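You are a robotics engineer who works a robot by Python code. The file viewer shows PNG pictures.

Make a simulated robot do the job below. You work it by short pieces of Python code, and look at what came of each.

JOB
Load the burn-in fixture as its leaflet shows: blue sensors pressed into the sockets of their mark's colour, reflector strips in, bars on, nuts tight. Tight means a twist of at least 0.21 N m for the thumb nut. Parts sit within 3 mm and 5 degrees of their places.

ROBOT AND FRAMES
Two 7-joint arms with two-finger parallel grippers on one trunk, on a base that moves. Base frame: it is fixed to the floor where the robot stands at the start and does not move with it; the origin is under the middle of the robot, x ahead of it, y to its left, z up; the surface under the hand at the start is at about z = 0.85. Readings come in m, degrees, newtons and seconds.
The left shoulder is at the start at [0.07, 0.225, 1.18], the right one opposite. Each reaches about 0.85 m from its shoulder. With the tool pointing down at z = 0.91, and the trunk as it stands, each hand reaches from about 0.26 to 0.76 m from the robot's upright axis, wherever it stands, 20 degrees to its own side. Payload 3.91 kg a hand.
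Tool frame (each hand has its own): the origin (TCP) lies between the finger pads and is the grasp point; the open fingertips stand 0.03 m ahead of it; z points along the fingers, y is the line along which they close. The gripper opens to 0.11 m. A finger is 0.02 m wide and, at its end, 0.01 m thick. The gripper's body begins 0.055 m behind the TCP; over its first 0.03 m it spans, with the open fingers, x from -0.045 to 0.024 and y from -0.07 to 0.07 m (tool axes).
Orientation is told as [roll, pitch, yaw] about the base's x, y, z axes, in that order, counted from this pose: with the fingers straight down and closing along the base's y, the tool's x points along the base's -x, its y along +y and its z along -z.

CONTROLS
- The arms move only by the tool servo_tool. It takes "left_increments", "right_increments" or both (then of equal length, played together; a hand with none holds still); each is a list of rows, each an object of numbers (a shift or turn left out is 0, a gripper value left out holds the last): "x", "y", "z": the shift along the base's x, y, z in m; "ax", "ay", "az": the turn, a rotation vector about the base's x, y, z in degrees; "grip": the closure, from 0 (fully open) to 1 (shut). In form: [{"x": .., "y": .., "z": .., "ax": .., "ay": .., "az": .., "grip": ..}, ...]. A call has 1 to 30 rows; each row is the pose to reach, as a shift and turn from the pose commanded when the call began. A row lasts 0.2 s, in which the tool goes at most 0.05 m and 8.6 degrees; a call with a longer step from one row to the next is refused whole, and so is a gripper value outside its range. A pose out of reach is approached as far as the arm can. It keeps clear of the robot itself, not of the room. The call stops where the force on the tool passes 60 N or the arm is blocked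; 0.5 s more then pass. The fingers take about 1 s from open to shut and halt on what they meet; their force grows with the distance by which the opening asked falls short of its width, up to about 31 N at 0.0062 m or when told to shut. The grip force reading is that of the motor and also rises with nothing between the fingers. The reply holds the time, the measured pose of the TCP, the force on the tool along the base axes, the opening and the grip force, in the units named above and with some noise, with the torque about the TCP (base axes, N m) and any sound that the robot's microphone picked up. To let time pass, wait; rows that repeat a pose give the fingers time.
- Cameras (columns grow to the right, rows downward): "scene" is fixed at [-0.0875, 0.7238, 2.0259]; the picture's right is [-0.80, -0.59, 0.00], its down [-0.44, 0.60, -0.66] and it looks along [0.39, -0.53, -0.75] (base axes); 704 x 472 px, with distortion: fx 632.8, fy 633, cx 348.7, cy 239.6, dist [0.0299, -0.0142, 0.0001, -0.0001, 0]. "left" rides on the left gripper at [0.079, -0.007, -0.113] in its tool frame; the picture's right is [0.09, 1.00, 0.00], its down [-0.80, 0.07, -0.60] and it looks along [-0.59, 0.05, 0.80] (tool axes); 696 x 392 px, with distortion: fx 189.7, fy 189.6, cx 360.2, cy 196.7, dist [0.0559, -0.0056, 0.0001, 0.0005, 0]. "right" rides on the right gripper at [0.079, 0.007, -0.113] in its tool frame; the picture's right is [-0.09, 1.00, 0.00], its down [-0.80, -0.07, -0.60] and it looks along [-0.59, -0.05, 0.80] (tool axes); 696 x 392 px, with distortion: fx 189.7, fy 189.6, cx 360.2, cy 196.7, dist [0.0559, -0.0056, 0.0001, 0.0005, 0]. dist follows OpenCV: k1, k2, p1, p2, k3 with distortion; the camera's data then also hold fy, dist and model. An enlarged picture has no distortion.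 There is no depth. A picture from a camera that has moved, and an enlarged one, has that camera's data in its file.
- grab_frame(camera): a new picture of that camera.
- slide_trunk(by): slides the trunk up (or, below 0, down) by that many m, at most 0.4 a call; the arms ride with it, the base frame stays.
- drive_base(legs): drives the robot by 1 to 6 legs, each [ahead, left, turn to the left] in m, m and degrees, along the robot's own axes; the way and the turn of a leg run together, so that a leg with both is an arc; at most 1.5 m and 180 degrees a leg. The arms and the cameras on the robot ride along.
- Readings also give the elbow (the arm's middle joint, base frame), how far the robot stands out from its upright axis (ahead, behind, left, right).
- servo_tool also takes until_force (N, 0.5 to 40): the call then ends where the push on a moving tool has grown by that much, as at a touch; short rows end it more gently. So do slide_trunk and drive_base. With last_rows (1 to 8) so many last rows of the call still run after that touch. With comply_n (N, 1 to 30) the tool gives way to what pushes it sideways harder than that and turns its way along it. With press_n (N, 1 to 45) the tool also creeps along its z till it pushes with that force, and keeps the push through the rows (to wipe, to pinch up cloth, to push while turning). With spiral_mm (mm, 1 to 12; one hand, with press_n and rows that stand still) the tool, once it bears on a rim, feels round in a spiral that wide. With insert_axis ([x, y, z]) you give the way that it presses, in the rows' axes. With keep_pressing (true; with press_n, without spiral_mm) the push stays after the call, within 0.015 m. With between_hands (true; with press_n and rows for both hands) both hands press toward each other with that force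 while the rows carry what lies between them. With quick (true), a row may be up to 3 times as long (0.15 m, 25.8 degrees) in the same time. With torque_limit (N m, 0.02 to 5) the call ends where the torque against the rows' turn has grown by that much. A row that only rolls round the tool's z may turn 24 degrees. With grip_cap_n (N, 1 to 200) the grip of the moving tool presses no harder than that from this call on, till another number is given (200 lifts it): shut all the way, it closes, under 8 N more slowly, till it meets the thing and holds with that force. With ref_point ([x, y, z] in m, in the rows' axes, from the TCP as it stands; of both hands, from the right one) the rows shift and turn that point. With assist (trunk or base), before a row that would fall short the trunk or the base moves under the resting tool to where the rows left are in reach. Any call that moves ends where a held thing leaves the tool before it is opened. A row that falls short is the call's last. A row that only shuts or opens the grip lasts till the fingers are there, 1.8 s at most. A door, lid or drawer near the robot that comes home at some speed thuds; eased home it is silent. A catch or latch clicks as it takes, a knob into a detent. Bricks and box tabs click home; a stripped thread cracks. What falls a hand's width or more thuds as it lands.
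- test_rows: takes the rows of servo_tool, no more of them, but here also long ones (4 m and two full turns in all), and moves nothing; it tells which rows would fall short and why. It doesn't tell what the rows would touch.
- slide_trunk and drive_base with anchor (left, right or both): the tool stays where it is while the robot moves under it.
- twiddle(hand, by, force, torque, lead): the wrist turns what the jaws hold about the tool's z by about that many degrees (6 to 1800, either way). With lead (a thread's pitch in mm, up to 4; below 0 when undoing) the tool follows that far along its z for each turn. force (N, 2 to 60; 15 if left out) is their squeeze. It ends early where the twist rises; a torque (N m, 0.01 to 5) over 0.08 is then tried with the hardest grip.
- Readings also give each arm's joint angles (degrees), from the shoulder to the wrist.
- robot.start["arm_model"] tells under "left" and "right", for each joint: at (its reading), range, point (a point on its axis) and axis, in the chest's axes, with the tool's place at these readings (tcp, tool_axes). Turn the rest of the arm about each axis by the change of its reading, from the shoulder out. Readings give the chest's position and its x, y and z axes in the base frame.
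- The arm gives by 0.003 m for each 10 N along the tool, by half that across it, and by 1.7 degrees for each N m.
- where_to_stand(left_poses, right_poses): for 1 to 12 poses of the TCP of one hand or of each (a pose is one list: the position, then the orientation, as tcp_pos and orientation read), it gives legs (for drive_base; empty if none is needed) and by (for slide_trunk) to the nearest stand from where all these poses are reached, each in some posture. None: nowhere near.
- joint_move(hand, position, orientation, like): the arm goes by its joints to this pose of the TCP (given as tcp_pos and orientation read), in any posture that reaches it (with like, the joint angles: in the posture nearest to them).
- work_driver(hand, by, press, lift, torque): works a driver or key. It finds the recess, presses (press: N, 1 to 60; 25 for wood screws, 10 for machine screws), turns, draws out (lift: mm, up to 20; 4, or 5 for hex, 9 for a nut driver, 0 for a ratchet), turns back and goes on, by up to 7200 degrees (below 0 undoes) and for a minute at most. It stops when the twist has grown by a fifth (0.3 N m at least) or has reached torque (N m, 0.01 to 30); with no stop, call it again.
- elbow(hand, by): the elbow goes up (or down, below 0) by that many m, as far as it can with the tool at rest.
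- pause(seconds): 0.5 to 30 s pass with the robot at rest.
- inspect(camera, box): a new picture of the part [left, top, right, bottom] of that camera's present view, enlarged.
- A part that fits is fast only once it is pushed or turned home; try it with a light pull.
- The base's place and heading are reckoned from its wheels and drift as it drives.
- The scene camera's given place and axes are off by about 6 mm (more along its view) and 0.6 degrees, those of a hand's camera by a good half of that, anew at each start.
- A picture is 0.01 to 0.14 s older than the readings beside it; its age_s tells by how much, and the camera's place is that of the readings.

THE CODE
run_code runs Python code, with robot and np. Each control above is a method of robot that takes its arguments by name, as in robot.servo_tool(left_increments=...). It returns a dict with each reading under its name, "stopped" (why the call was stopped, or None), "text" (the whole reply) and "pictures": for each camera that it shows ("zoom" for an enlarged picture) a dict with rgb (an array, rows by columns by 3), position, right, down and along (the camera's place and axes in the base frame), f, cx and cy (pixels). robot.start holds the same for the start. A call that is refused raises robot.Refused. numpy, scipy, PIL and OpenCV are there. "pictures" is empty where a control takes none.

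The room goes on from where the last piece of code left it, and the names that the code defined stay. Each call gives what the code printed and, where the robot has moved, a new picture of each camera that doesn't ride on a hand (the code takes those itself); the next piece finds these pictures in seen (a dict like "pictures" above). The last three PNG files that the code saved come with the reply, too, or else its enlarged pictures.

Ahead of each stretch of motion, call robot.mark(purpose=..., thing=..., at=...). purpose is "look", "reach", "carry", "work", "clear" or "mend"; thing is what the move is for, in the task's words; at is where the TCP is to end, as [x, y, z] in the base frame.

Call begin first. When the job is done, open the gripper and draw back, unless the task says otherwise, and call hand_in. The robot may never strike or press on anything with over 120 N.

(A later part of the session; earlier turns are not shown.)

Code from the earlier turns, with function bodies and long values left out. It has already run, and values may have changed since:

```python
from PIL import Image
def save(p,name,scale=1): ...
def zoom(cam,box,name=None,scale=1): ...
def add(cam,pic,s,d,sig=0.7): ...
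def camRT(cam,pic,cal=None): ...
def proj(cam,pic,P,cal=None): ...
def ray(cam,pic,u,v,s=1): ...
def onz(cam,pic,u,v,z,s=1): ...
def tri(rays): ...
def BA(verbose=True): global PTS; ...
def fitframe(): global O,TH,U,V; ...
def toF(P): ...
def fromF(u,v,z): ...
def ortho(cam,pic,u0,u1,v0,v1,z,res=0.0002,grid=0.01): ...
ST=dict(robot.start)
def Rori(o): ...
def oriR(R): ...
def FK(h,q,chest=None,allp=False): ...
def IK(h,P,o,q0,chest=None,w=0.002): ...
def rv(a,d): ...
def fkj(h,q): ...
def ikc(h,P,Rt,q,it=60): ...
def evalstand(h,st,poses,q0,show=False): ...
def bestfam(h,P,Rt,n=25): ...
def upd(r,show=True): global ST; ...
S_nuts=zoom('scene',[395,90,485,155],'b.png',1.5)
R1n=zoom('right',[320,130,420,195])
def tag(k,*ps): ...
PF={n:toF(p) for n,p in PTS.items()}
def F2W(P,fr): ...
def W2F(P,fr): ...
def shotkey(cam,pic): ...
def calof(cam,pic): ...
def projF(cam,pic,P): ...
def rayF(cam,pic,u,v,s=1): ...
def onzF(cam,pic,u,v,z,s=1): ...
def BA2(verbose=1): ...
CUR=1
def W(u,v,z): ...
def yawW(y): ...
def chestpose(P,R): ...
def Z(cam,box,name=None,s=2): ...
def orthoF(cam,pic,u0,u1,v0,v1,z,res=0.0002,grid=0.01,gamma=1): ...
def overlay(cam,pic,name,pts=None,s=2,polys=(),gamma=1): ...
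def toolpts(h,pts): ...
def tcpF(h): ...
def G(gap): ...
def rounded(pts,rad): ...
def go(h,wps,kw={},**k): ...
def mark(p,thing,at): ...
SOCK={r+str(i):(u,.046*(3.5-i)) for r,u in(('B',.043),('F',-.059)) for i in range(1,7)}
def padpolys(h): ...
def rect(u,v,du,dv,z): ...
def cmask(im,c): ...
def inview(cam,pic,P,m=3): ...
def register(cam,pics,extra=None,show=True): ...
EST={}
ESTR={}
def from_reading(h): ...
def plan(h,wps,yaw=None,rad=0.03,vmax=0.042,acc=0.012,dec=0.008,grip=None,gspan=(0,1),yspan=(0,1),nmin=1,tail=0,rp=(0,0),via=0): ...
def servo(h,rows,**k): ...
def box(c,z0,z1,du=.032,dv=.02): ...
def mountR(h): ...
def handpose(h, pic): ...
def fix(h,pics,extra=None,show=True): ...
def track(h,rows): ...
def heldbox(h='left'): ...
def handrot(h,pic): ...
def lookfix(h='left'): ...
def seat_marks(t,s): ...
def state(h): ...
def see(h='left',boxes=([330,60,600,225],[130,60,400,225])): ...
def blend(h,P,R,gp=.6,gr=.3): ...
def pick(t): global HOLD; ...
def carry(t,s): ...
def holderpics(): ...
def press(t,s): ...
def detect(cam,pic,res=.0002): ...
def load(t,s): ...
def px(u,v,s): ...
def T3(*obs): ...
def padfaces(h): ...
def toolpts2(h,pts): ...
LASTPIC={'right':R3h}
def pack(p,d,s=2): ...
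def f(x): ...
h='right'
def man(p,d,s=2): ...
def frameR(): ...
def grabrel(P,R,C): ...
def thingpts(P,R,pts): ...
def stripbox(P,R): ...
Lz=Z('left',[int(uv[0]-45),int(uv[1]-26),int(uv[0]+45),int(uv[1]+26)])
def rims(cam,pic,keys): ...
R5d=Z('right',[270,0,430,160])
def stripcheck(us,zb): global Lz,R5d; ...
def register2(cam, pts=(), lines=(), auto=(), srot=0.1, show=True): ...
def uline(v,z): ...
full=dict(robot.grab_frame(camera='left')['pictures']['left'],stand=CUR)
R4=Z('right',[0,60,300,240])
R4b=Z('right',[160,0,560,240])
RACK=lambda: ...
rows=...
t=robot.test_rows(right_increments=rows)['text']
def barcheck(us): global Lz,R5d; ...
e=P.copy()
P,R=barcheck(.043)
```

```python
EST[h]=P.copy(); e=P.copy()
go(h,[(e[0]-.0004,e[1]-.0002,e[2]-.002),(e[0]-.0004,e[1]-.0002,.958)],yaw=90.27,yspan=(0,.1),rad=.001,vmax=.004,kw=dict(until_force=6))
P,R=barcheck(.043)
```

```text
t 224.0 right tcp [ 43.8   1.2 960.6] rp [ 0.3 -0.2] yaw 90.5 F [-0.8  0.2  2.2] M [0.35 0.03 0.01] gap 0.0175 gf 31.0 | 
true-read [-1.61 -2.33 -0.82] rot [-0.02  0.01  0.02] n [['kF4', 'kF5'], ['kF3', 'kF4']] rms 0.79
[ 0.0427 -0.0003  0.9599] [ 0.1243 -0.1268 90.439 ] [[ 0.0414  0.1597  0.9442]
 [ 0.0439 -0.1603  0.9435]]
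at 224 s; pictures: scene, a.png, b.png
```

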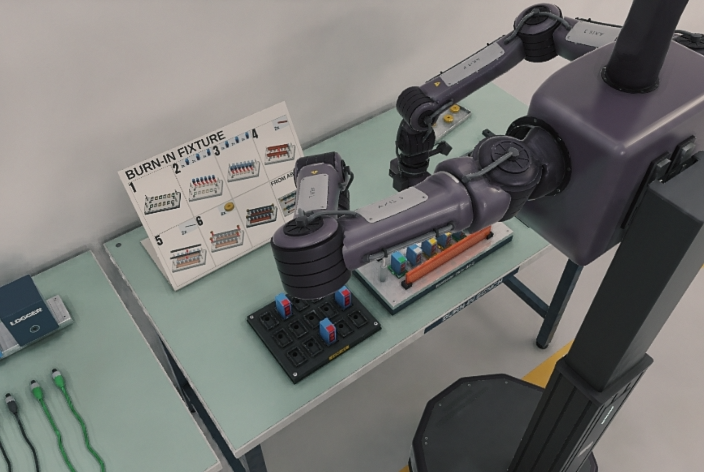

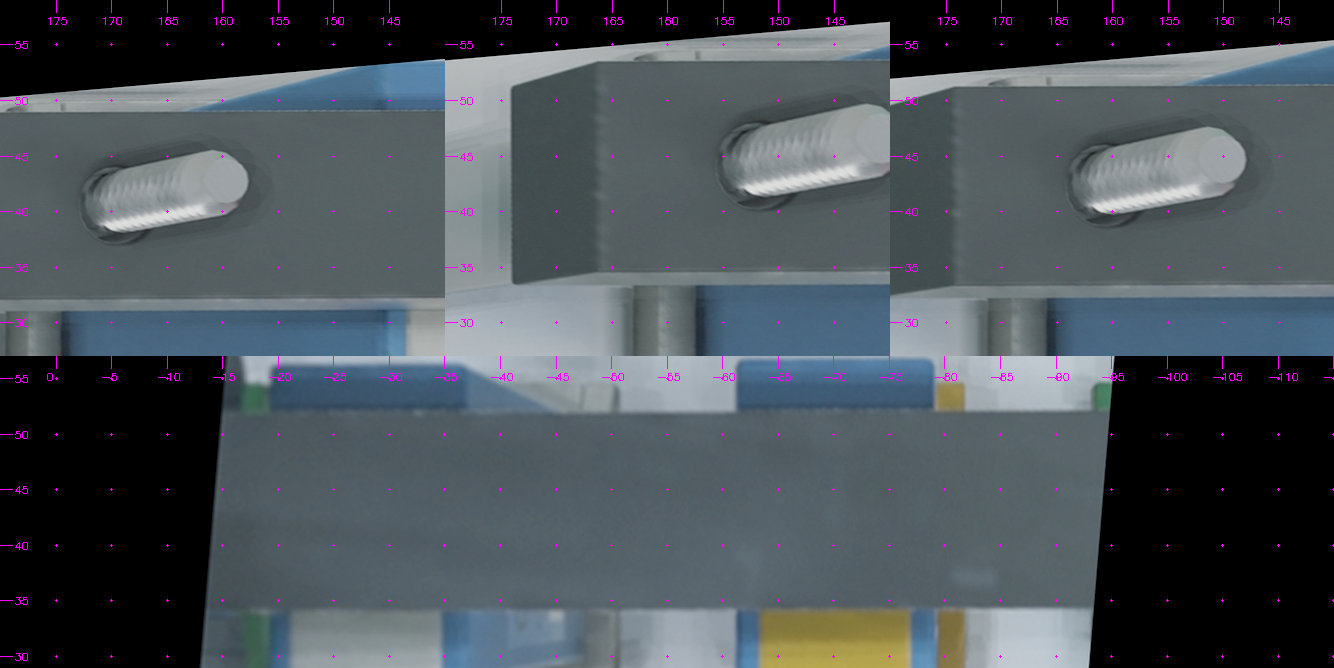

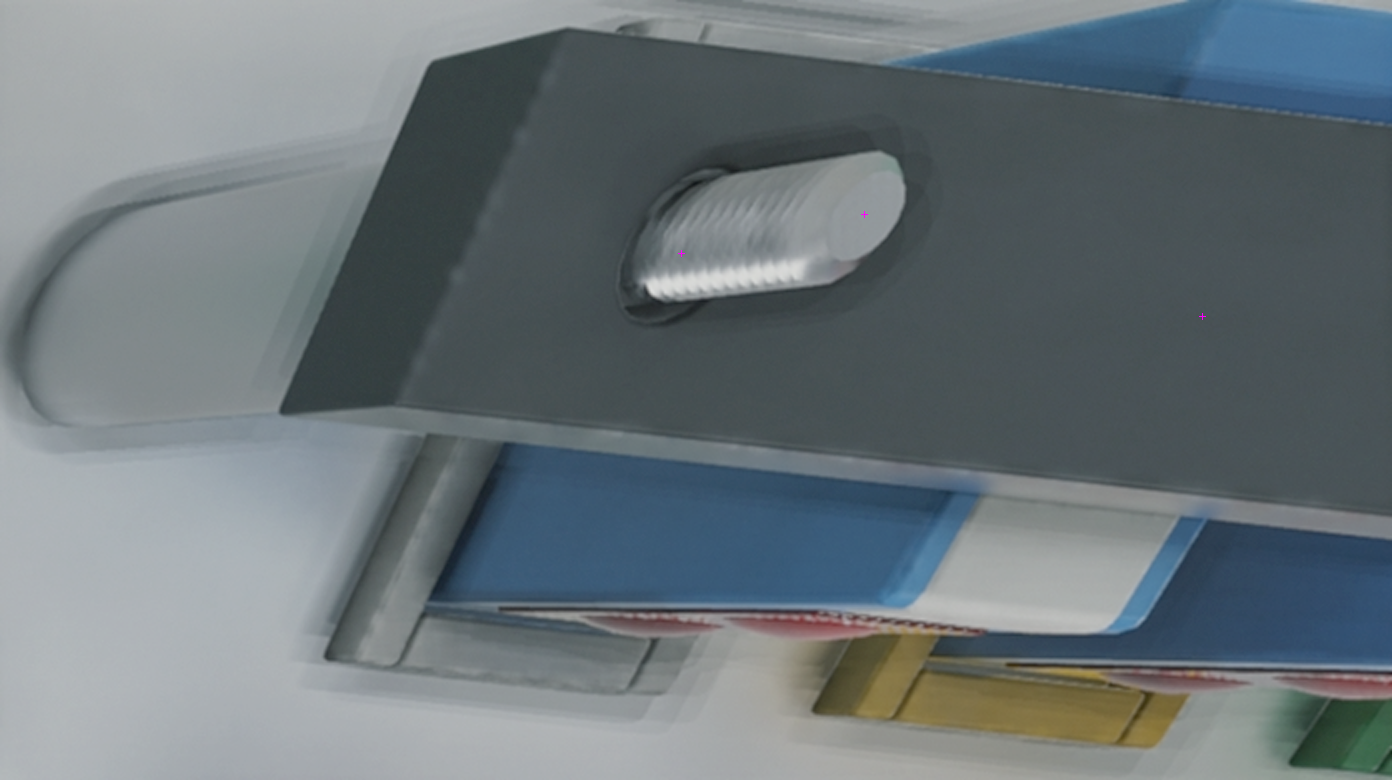

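```python
EST[h]=P.copy(); EST[h][2]-=.001; e=EST[h].copy()
mark('clear','bar',(e[0],e[1],1.015))
servo(h,[dict(grip=G(.03))])
mark('reach','second bar',(.021,-.4113,.893))
rows=plan(h,[(e[0],e[1],1.015),(.021,-.4113,1.015),(.021,-.4113,.93)],yaw=180,rad=[.025,.05],yspan=(.1,.85),dec=.006); print(len(rows))
servo(h,rows)
R4=Z('right',[0,60,300,240]); R4b=Z('right',[160,0,560,240]); LASTPIC[h]=R4b
RACK=lambda:[rect(.021,v,.348,.018,.877) for v in(-.4113,)]+[rect(u,-.389,.012,.076,.865) for u in(.121,-.079)]
overlay(h,R4,'a.png',gamma=.7); overlay(h,R4b,'b.png',polys=RACK(),gamma=.7)
print(handpose(h,R4b),oriR(handrot(h,R4b))-[0,0,yawW(0)])
```

```text
t 225.2 right tcp [ 43.5   1.8 960. ] rp [ 0.5 -0.2] yaw 90.4 F [0.1 0.6 0. ] M [ 0.01 -0.02  0.01] gap 0.0305 gf 0.1 | 
20
t 230.3 right tcp [  22.9 -409.9  929.5] rp [-0.1 -0.2] yaw 180.2 F [ 0.4 -0.7 -0.3] M [ 0.01 -0.01 -0.02] gap 0.0305 gf 0.2 | 
[ 0.023  -0.4094  0.9295] [ -0.1977  -0.0847 180.2698]
at 230 s; pictures: scene, a.png, b.png
```

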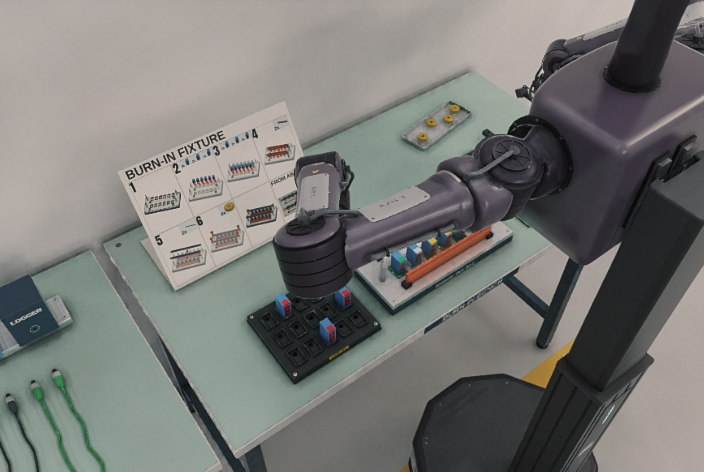

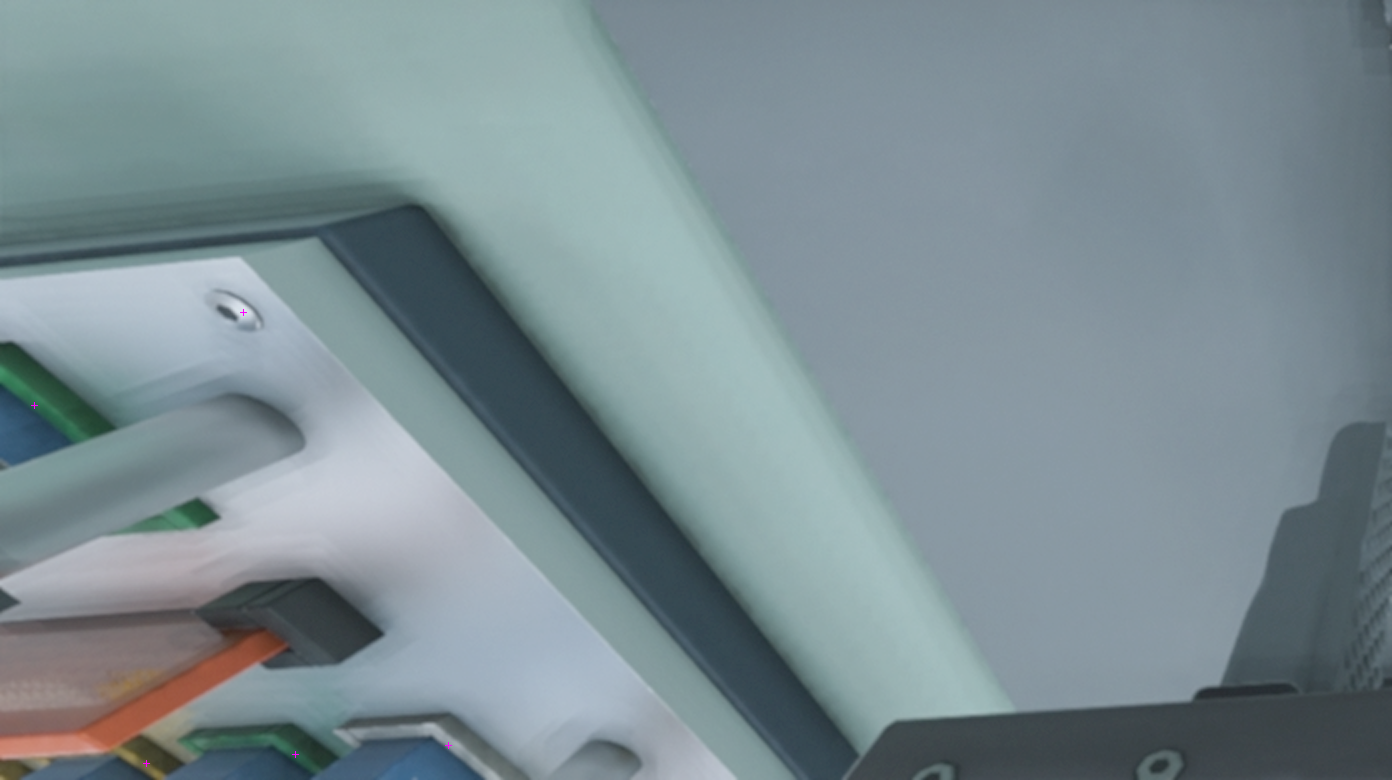

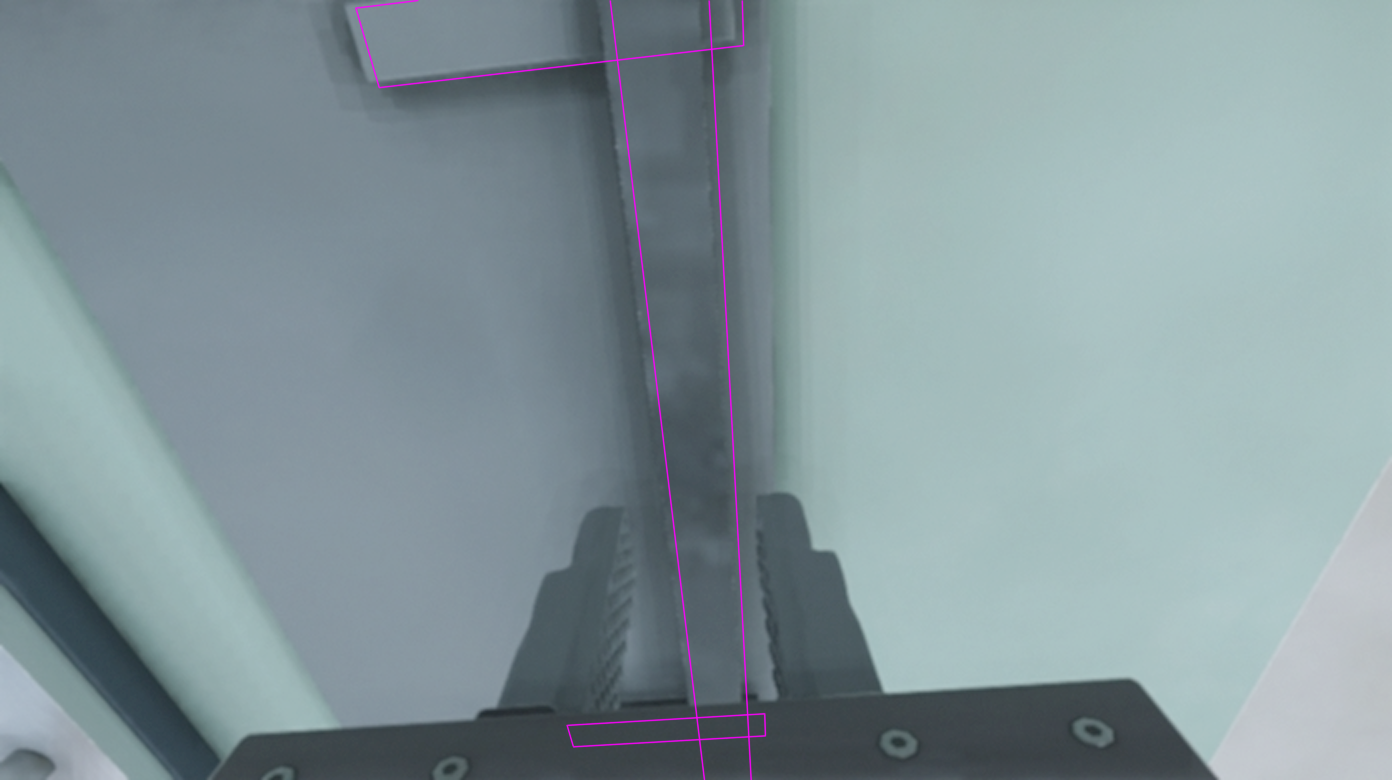

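```python
P,R=register2(h,[(R4,PF['sBR'],(226,312))],[(R4b,*uline(-.4023,.877),(603,20)),(R4b,*uline(-.4023,.877),(689,690)),(R4b,*uline(-.4203,.877),(701,20)),(R4b,*uline(-.4203,.877),(743,690))])
blend(h,P,R,.8,.4)
rows=plan(h,[(.0213,-.4113,.893)],yaw=180,vmax=.014,dec=.004)
servo(h,rows+[dict(rows[-1],grip=1.0)])
assert .016<ST['right_finger_gap']<.019
e=EST[h].copy()
mark('carry','second bar, onto the front studs',(-.059,0,.96))
rows=plan(h,[(e[0],e[1],1.03),(-.0585,-.02,1.03),(-.0585,0,1.01),(-.0585,0,.989)],yaw=90,rad=[.05,.02,.01],yspan=(.15,.85),vmax=.033,dec=.005); print(len(rows))
t=robot.test_rows(right_increments=rows)['text']; print(t)
if 'every row' in t:
    servo(h,rows)
    R5=[Z('right',[130,0,400,150]),Z('right',[330,0,600,150]),Z('right',[130,100,400,250]),Z('right',[330,100,600,250])]
    print([list(detect(h,p)) for p in R5])
    R5c=Z('right',[150,0,570,240]); overlay(h,R5c,'c.png',pts={},polys=[rect(*SOCK[k],.041,.029,.8857) for k in('F3','F4','F5','F6','B3','B4','B5','B6')]+[rect(.043,0,.018,.3,.9447),rect(-.003,0,.006,.26,.9257),rect(-.105,0,.006,.26,.9257)],gamma=.7)
    Sz=Z('scene',[365,235,425,295],'b.png',1.5)
```

```text
seen [  22.1 -410.8  928.4] vs tracked [ 1.1  0.5 -1.6] [ -0.18  -0.09 180.19] res [ 0.   0.  -0.1  0.1 -0.4  1. ]
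t 232.4 right tcp [  20.  -409.7  893. ] rp [0.2 0.1] yaw 180.1 F [-1.6 -0.8 -0.7] M [ 0.03 -0.15 -0.01] gap 0.0175 gf 31.0 | 
22
every row is in reach
t 238.0 right tcp [-58.    1.4 990.5] rp [ 0.2 -0.1] yaw 90.1 F [-0.  -0.3 -2.1] M [-0.02 -0.01 -0.02] gap 0.0175 gf 31.3 | 
[[], [], [], []]
at 238 s; pictures: scene, c.png, b.png
```

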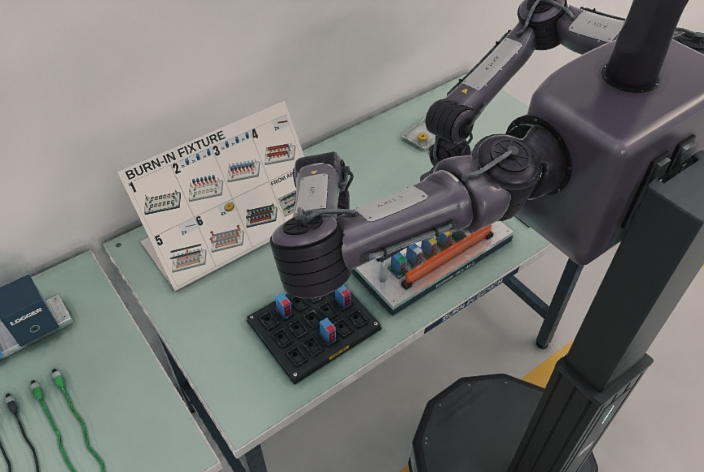

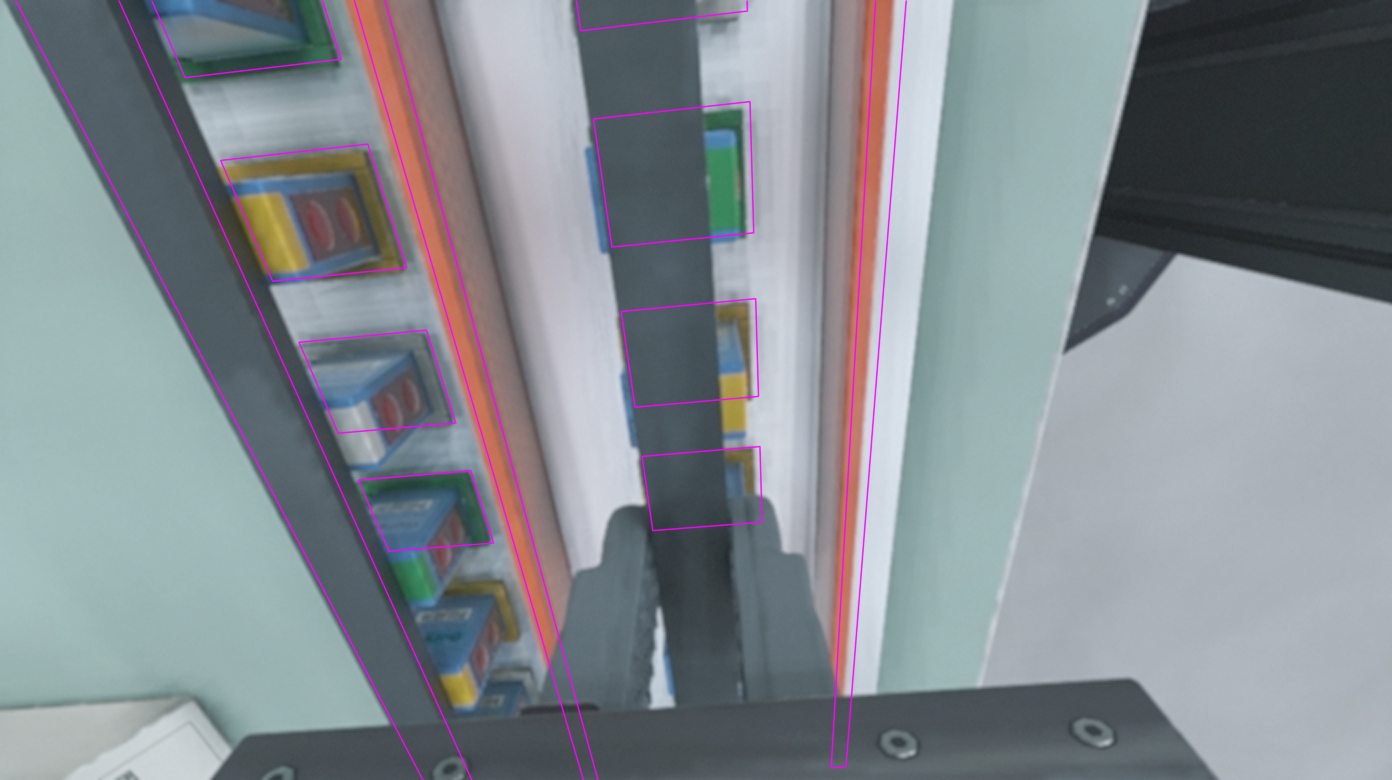

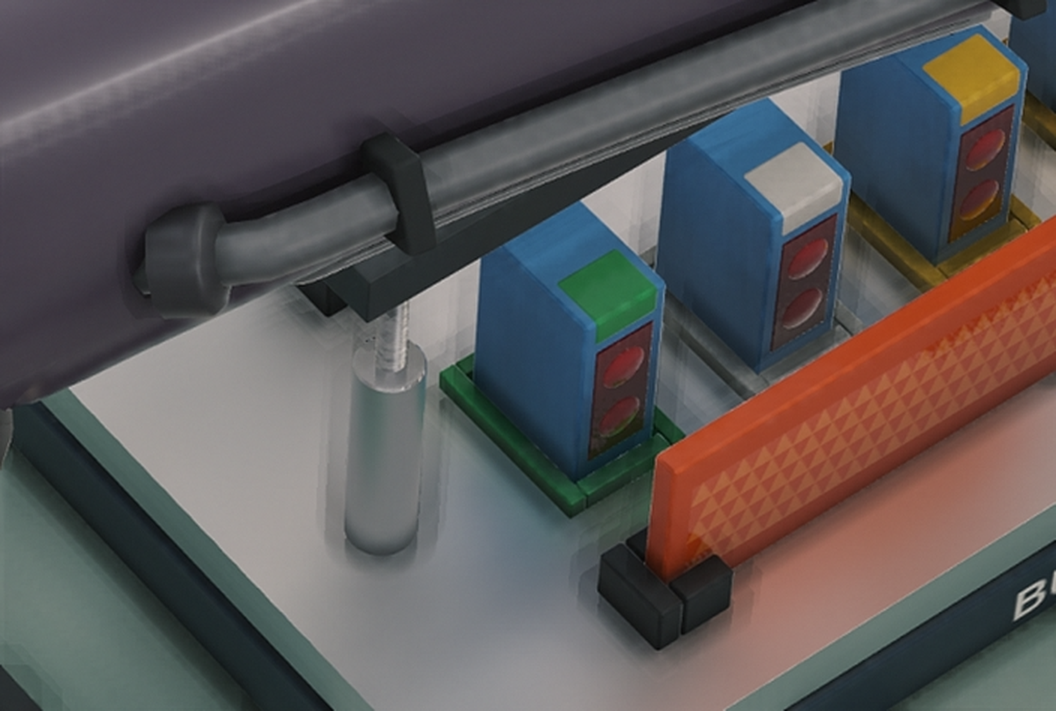

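```python
def rimc(k,su,sv): return [SOCK[k][0]+su*.0205,SOCK[k][1]+sv*.0145,.8855]
P,R=register2(h,[(R5c,rimc('B5',-1,-1),(366,151)),(R5c,rimc('B5',-1,1),(403,272)),(R5c,rimc('B6',-1,1),(337,66)),(R5c,rimc('B3',-1,-1),(470,476)),(R5c,rimc('B3',-1,1),(490,546)),(R5c,rimc('F5',-1,-1),(742,110)),(R5c,rimc('F4',-1,-1),(749,303)),(R5c,rimc('F3',-1,-1),(753,449))])
def barviews(us,P):
    global Lz,R5d
    Lp=[Z('left',[420,0,696,150]),Z('left',[420,100,696,230]),Z('left',[200,0,470,200])]; register('left',Lp)
    full=dict(robot.grab_frame(camera='left')['pictures']['left'],stand=CUR); zt=P[2]-.016
    uv=projF('left',full,np.array([us,.16,(zt+.935)/2])); Lz=Z('left',[int(uv[0]-55),int(max(0,uv[1]-31)),int(uv[0]+55),int(max(62,uv[1]+31))])
    row=[orthoF('left',Lz,us-.016,us+.016,.14,.18,z,res=.00009,grid=.005,gamma=.6) for z in(.9327,zt-.012,zt)]
    R5d=Z('right',[250,0,450,160]); a=orthoF('right',R5d,us-.014,us+.014,-.115,.005,zt,res=.00009,grid=.005,gamma=.6); b=orthoF('right',R5d,us-.026,us-.014,-.115,.005,.8855,res=.00009,grid=.005,gamma=.6)
    t=np.hstack(row); w=min(t.shape[1],a.shape[1]); Image.fromarray(np.vstack([t[:,:w],a[:,:w],b[:,:w]])).save('a.png')
    overlay('left',Lz,'b.png',gamma=.7)
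barviews(-.059,P)
overlay('scene',Sz,'c.png',polys=[rect(-.059,0,.018,.348,P[2]-.028)],gamma=.7)
```

```text
seen [-59.7   0.1 991.1] vs tracked [-1.2  0.1  2.1] [ 0.08  0.06 90.24] res [-1.8 -0.1  0.1  0.8  0.5  1.3 -2.8 -2.6  0.  -1.1  0.4 -0.9  0.   0.3  1.   0.4]
true-read [-1.03 -0.82 -0.91] rot [ 0.02  0.04 -0.02] n [['yBR'], ['kb2', 'km5', 'kf3', 'yBR', 'yFL']] rms 0.56
at 238 s; pictures: a.png, b.png, c.png
```

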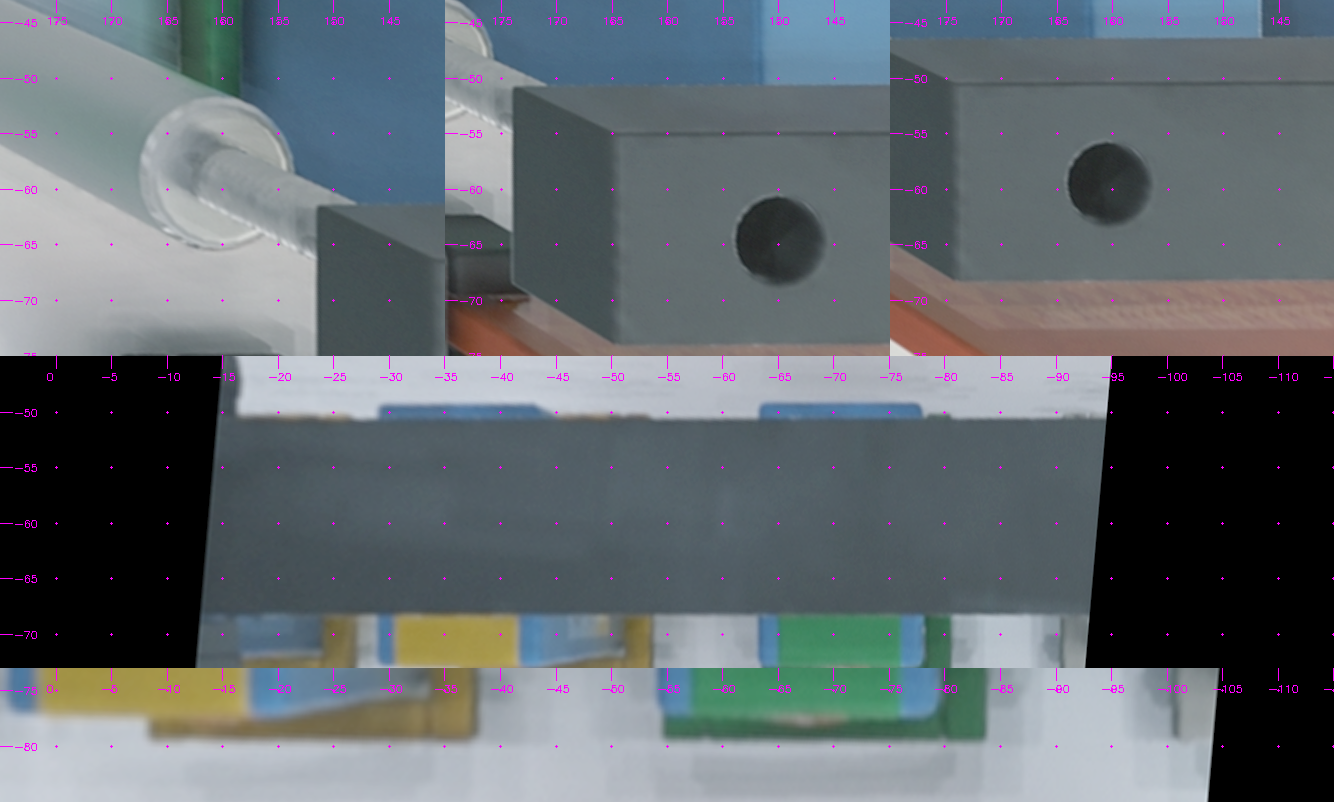

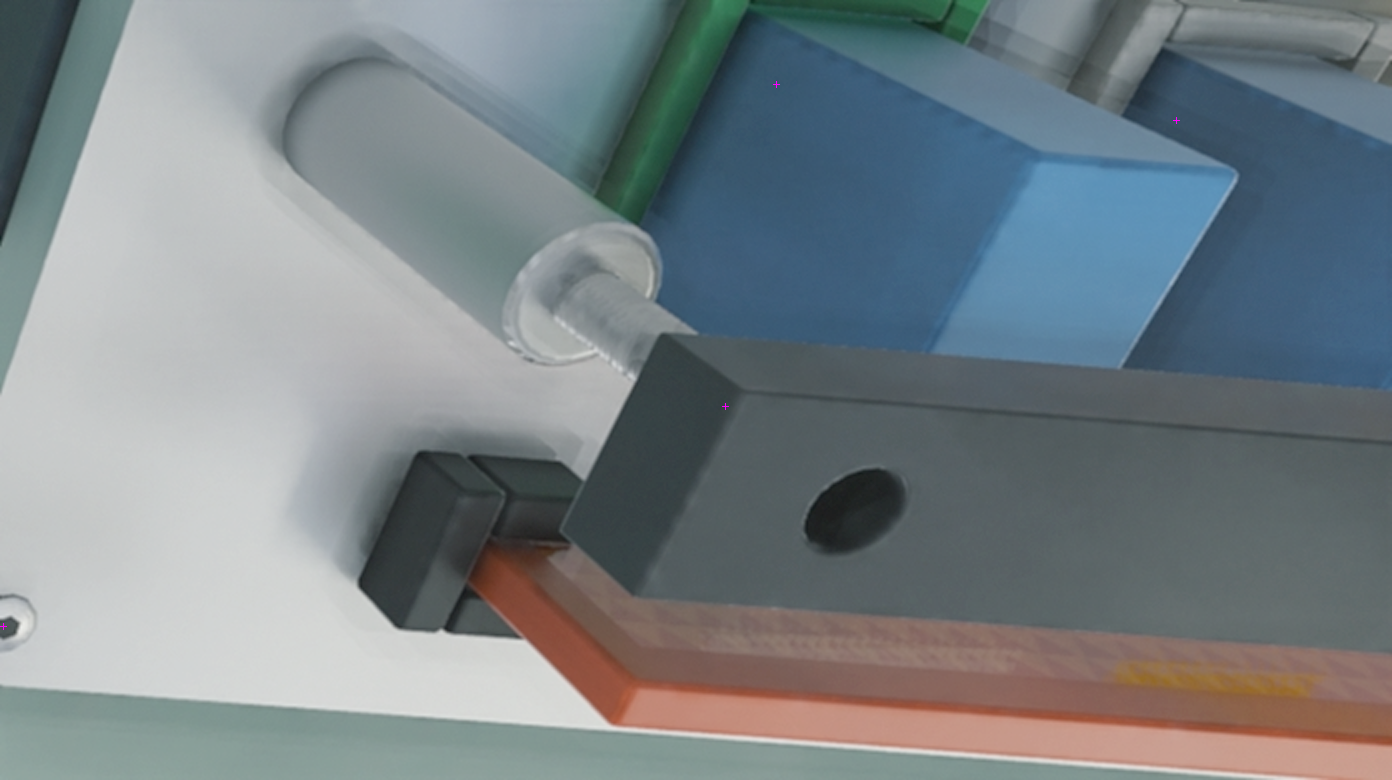

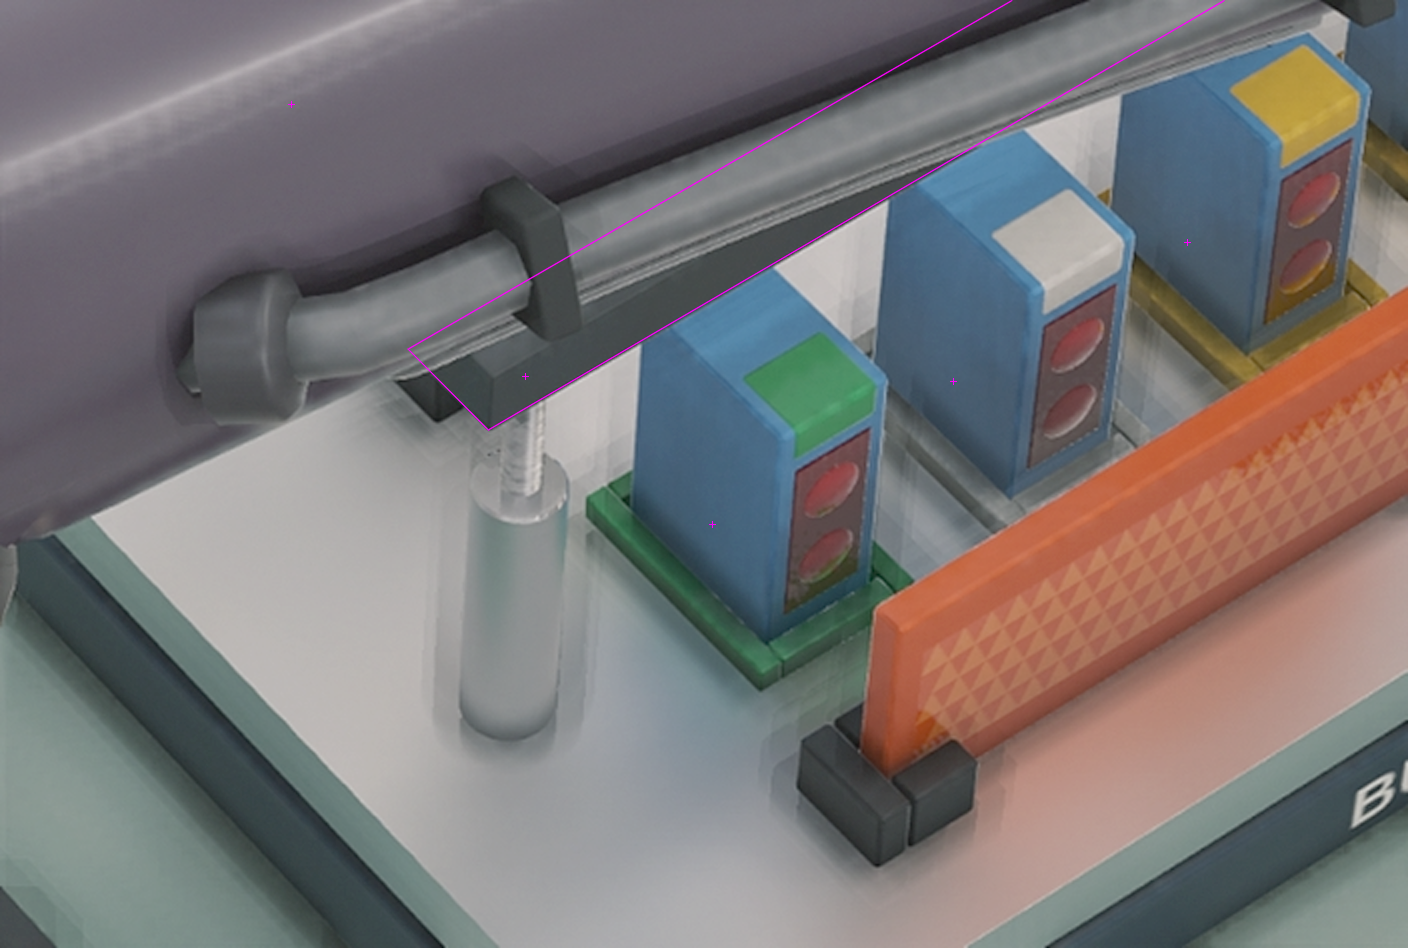

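```python
EST[h]=P.copy(); e=P.copy()
go(h,[(e[0]+.0005,e[1],e[2]-.003),(e[0]+.0005,e[1],.9585)],rad=.001,vmax=.004,kw=dict(until_force=6))
barviews(-.059,np.array([0,0,.9607]))
Sz=Z('scene',[365,200,505,295],'c.png',2)
```

```text
t 240.5 right tcp [-57.5   3.  959.8] rp [0.3 0.1] yaw 90.0 F [-2.2 -0.2 -1.6] M [-0.08  0.02 -0.06] gap 0.0175 gf 31.1 | stopped in row 9 (right hand): the force on the tool changed by as much as was asked; the commanded pose now lies on the row's line, as far along as the tool got
true-read [-1.02 -0.81 -0.84] rot [ 0.02  0.04 -0.02] n [['yBR'], ['kb2', 'km5', 'kf3', 'yBR', 'yFL']] rms 0.55
at 240 s; pictures: scene, a.png, b.png, c.png
```

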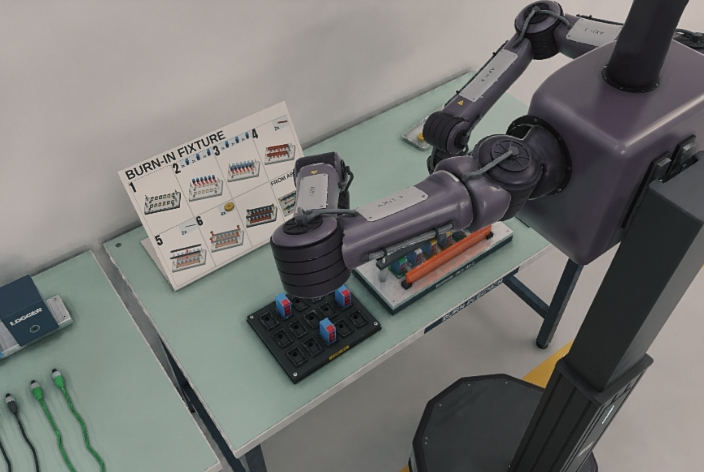

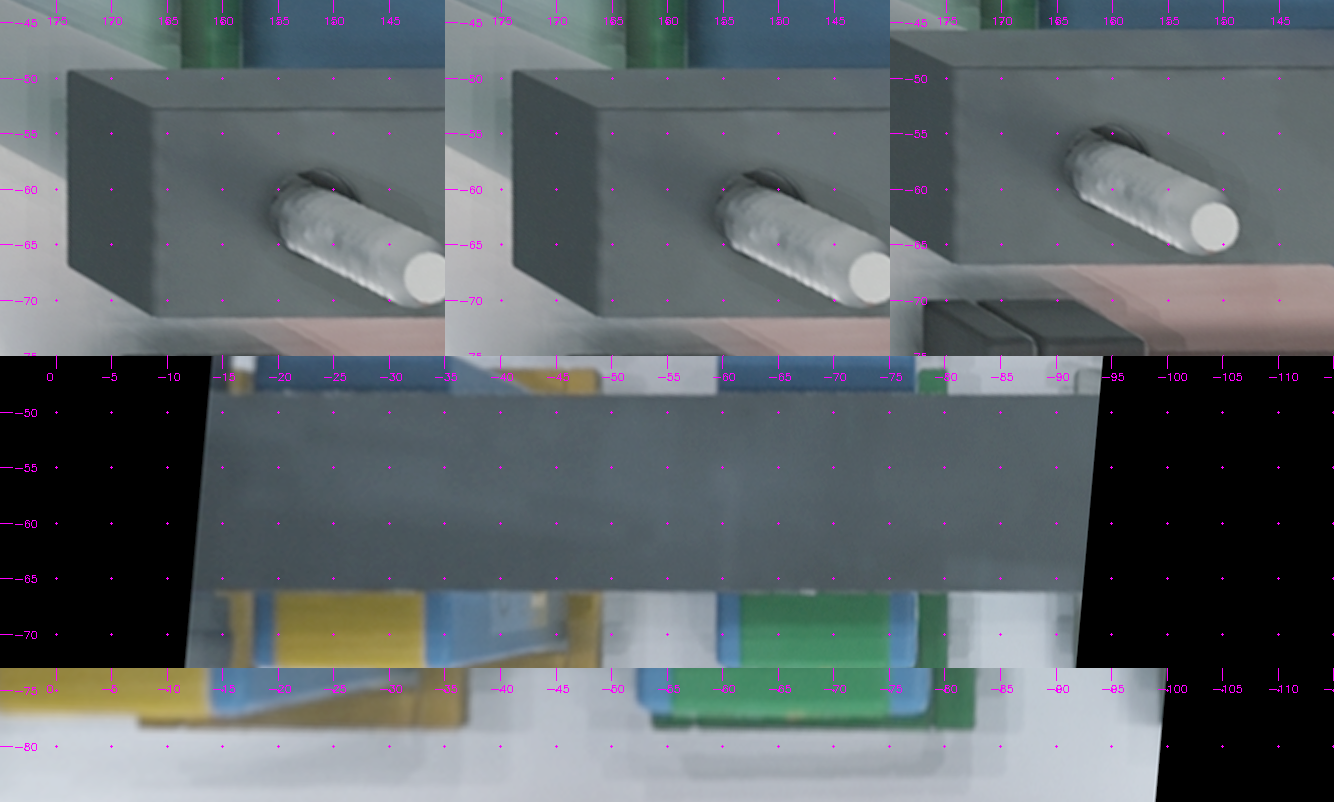

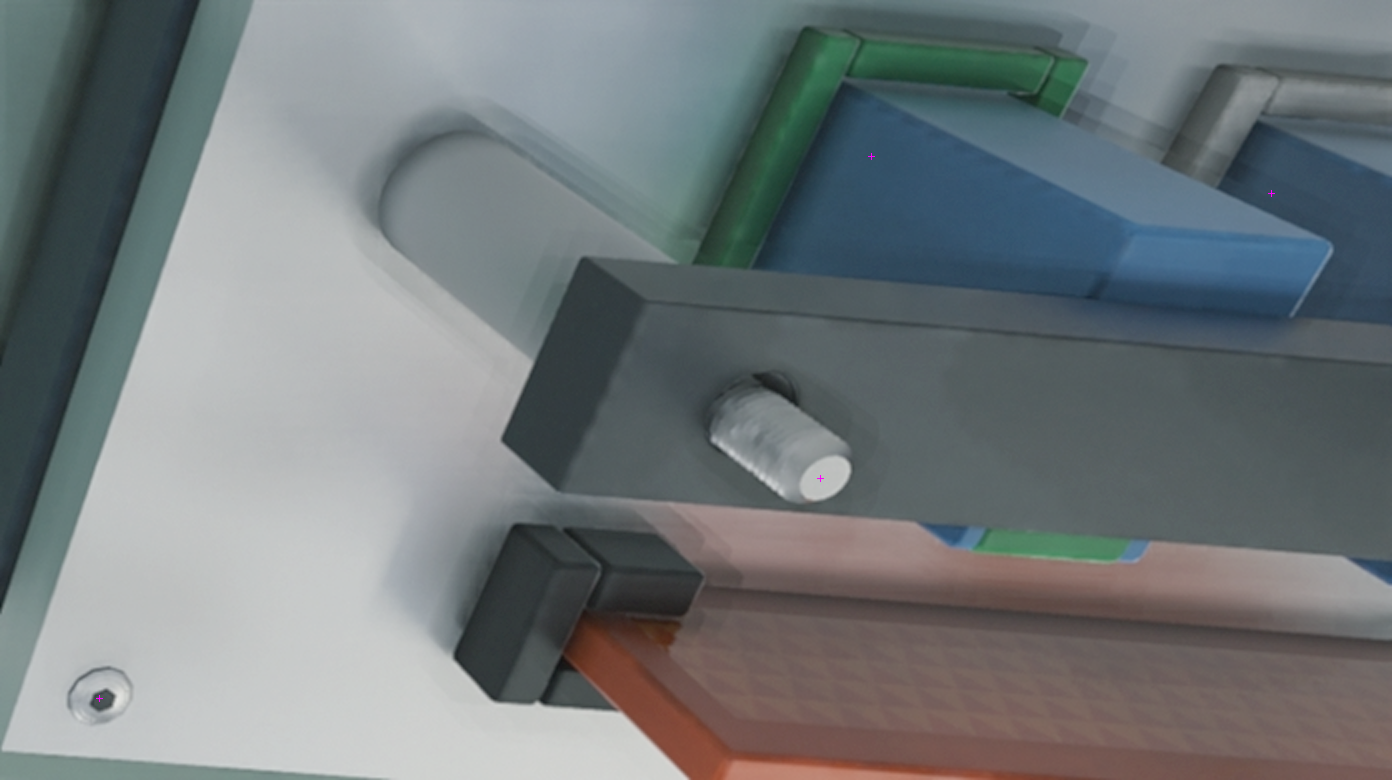

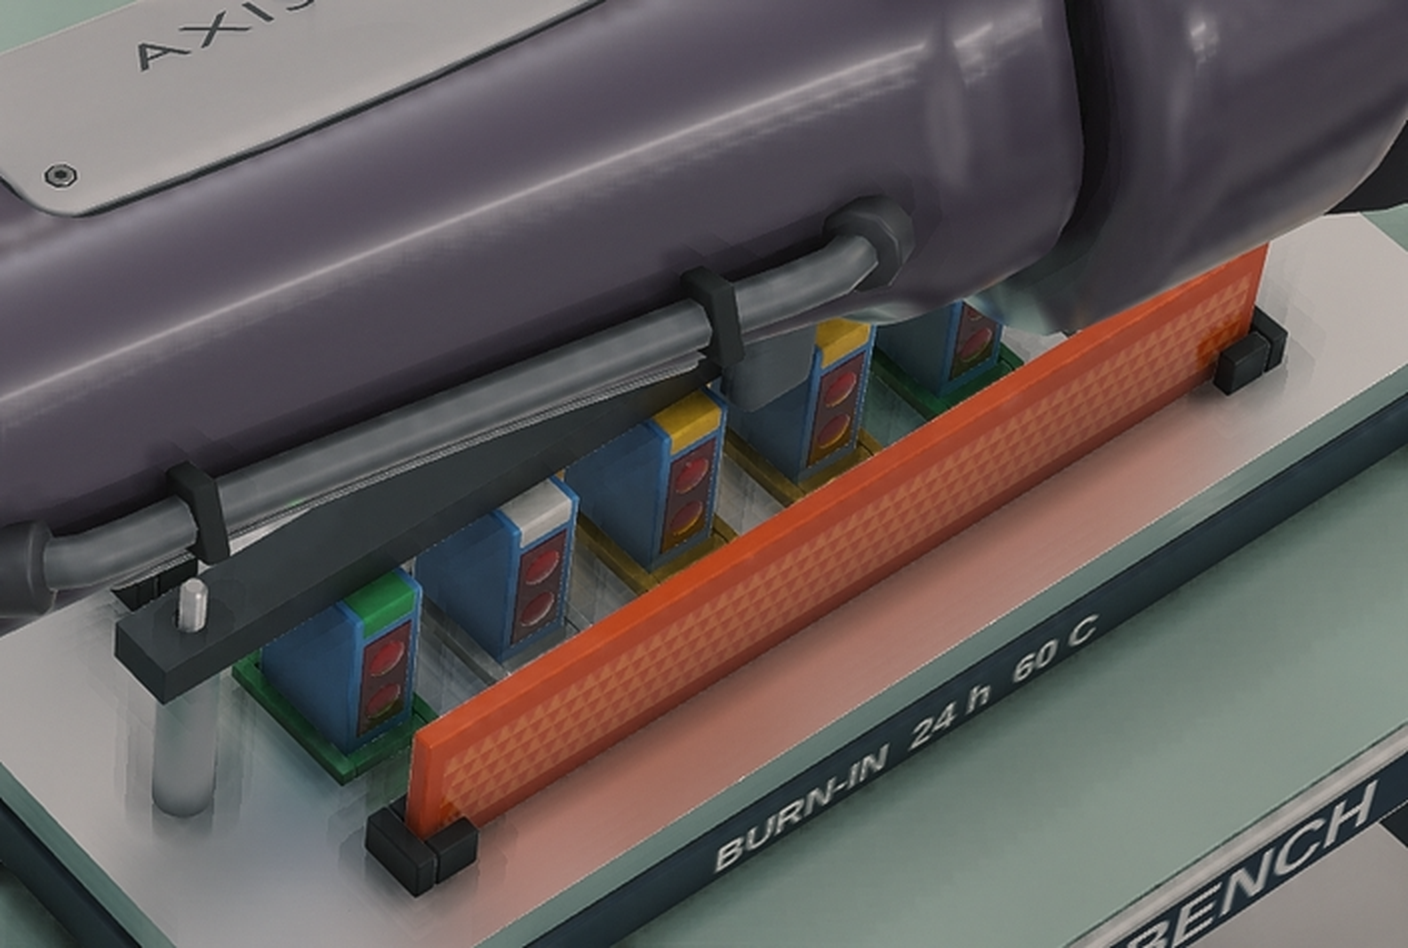

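```python
Image.fromarray(np.vstack([orthoF('right',R1n,.26,.37,-.46,-.22,.864,res=.0002),orthoF('scene',S_nuts,.26,.37,-.46,-.22,.864,res=.0002)])).save('a.png')
posN=[('n1',.292,-.264,.885,180),('n3',.3095,-.378,.885,180),('n4',.334,-.426,.885,180),('n4u',.334,-.426,.97,180),('BR',.043,-.16,.975,135),('FR',-.059,-.16,.975,135),('FRu',-.059,-.16,1.02,135),('BLu',.043,.16,1.02,135),('BL',.043,.16,.975,135),('FL',-.059,.16,.975,135)]
q0=[75,36,-112,50,-59,10,-52]
res=[]
for hd in (20,30,40,50):
  for su in (-.25,-.21,-.17):
    for sv in (-.28,-.32,-.36):
      for cz in (1.34,1.40):
        c,s_=np.cos(np.radians(hd)),np.sin(np.radians(hd)); u=su-(.07*c+.225*s_); v=sv-(.07*s_-.225*c)
        res.append((round(evalstand('right',(u,v,hd,cz),posN,q0)),round(float(u),3),round(float(v),3),hd,cz))
for r in sorted(res)[::-1][:14]: print(r)
evalstand('right',sorted(res)[-1][1:],posN,q0,True)
```

```text
(13, -0.387, -0.269, 50, 1.4)
(12, -0.408, -0.193, 40, 1.4)
(12, -0.427, -0.229, 50, 1.4)
(10, -0.427, -0.269, 50, 1.34)
(9, -0.383, -0.16, 30, 1.4)
(8, -0.368, -0.193, 40, 1.4)
(8, -0.387, -0.229, 50, 1.4)
(8, -0.408, -0.153, 40, 1.4)
(8, -0.408, -0.233, 40, 1.34)
(8, -0.427, -0.189, 50, 1.4)
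(7, -0.343, -0.16, 30, 1.4)
(7, -0.467, -0.229, 50, 1.34)
(6, -0.368, -0.233, 40, 1.4)
(6, -0.368, -0.233, 40, 1.34)
n1 [  65.   60. -106.   58.  -51.    8.  -37.] 33 elbow [ 0.2163 -0.4727 -0.0758] P [ 0.4403 -0.5169 -0.515 ]
n3 [  59.   70. -105.   57.  -46.   13.  -46.] 38 elbow [ 0.1682 -0.4986 -0.0654] P [ 0.3642 -0.6036 -0.515 ]
n4 [  56.   68. -105.   46.  -45.   21.  -52.] 39 elbow [ 0.1702 -0.4954 -0.075 ] P [ 0.3432 -0.6532 -0.515 ]
n4u [  69.   80. -103.   60.  -59.   13.  -57.] 25 elbow [ 0.1296 -0.5161 -0.0278] P [ 0.3432 -0.6532 -0.43  ]
BR [  74.   62. -105.  113.  -66.  -18.   53.] 18 elbow [ 0.2162 -0.4799 -0.0467] P [ 0.3599 -0.2593 -0.425 ]
FR [  77.   51. -114.  124.  -65.  -25.   74.] 19 elbow [ 0.262  -0.446  -0.0506] P [ 0.2943 -0.1812 -0.425 ]
FRu [  90.   51. -119.  131.  -67.  -18.   81.] 13 elbow [ 0.2691 -0.4454 -0.0069] P [ 0.2943 -0.1812 -0.38  ]
BLu [  88.   -3. -123.   40.  -66.   23.   54.] 18 elbow [ 0.3642 -0.1889 -0.0207] P [ 0.605  -0.0536 -0.38  ]
BL [  81.   -8. -127.   31.  -62.   25.   53.] 15 elbow [ 0.3565 -0.1679 -0.0548] P [ 0.605  -0.0536 -0.425 ]
FL [  83.   -7. -118.   48.  -65.   12.   65.] 16 elbow [ 0.358  -0.1679 -0.0461] P [ 0.5395  0.0245 -0.425 ]
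at 240 s; pictures: a.png
```

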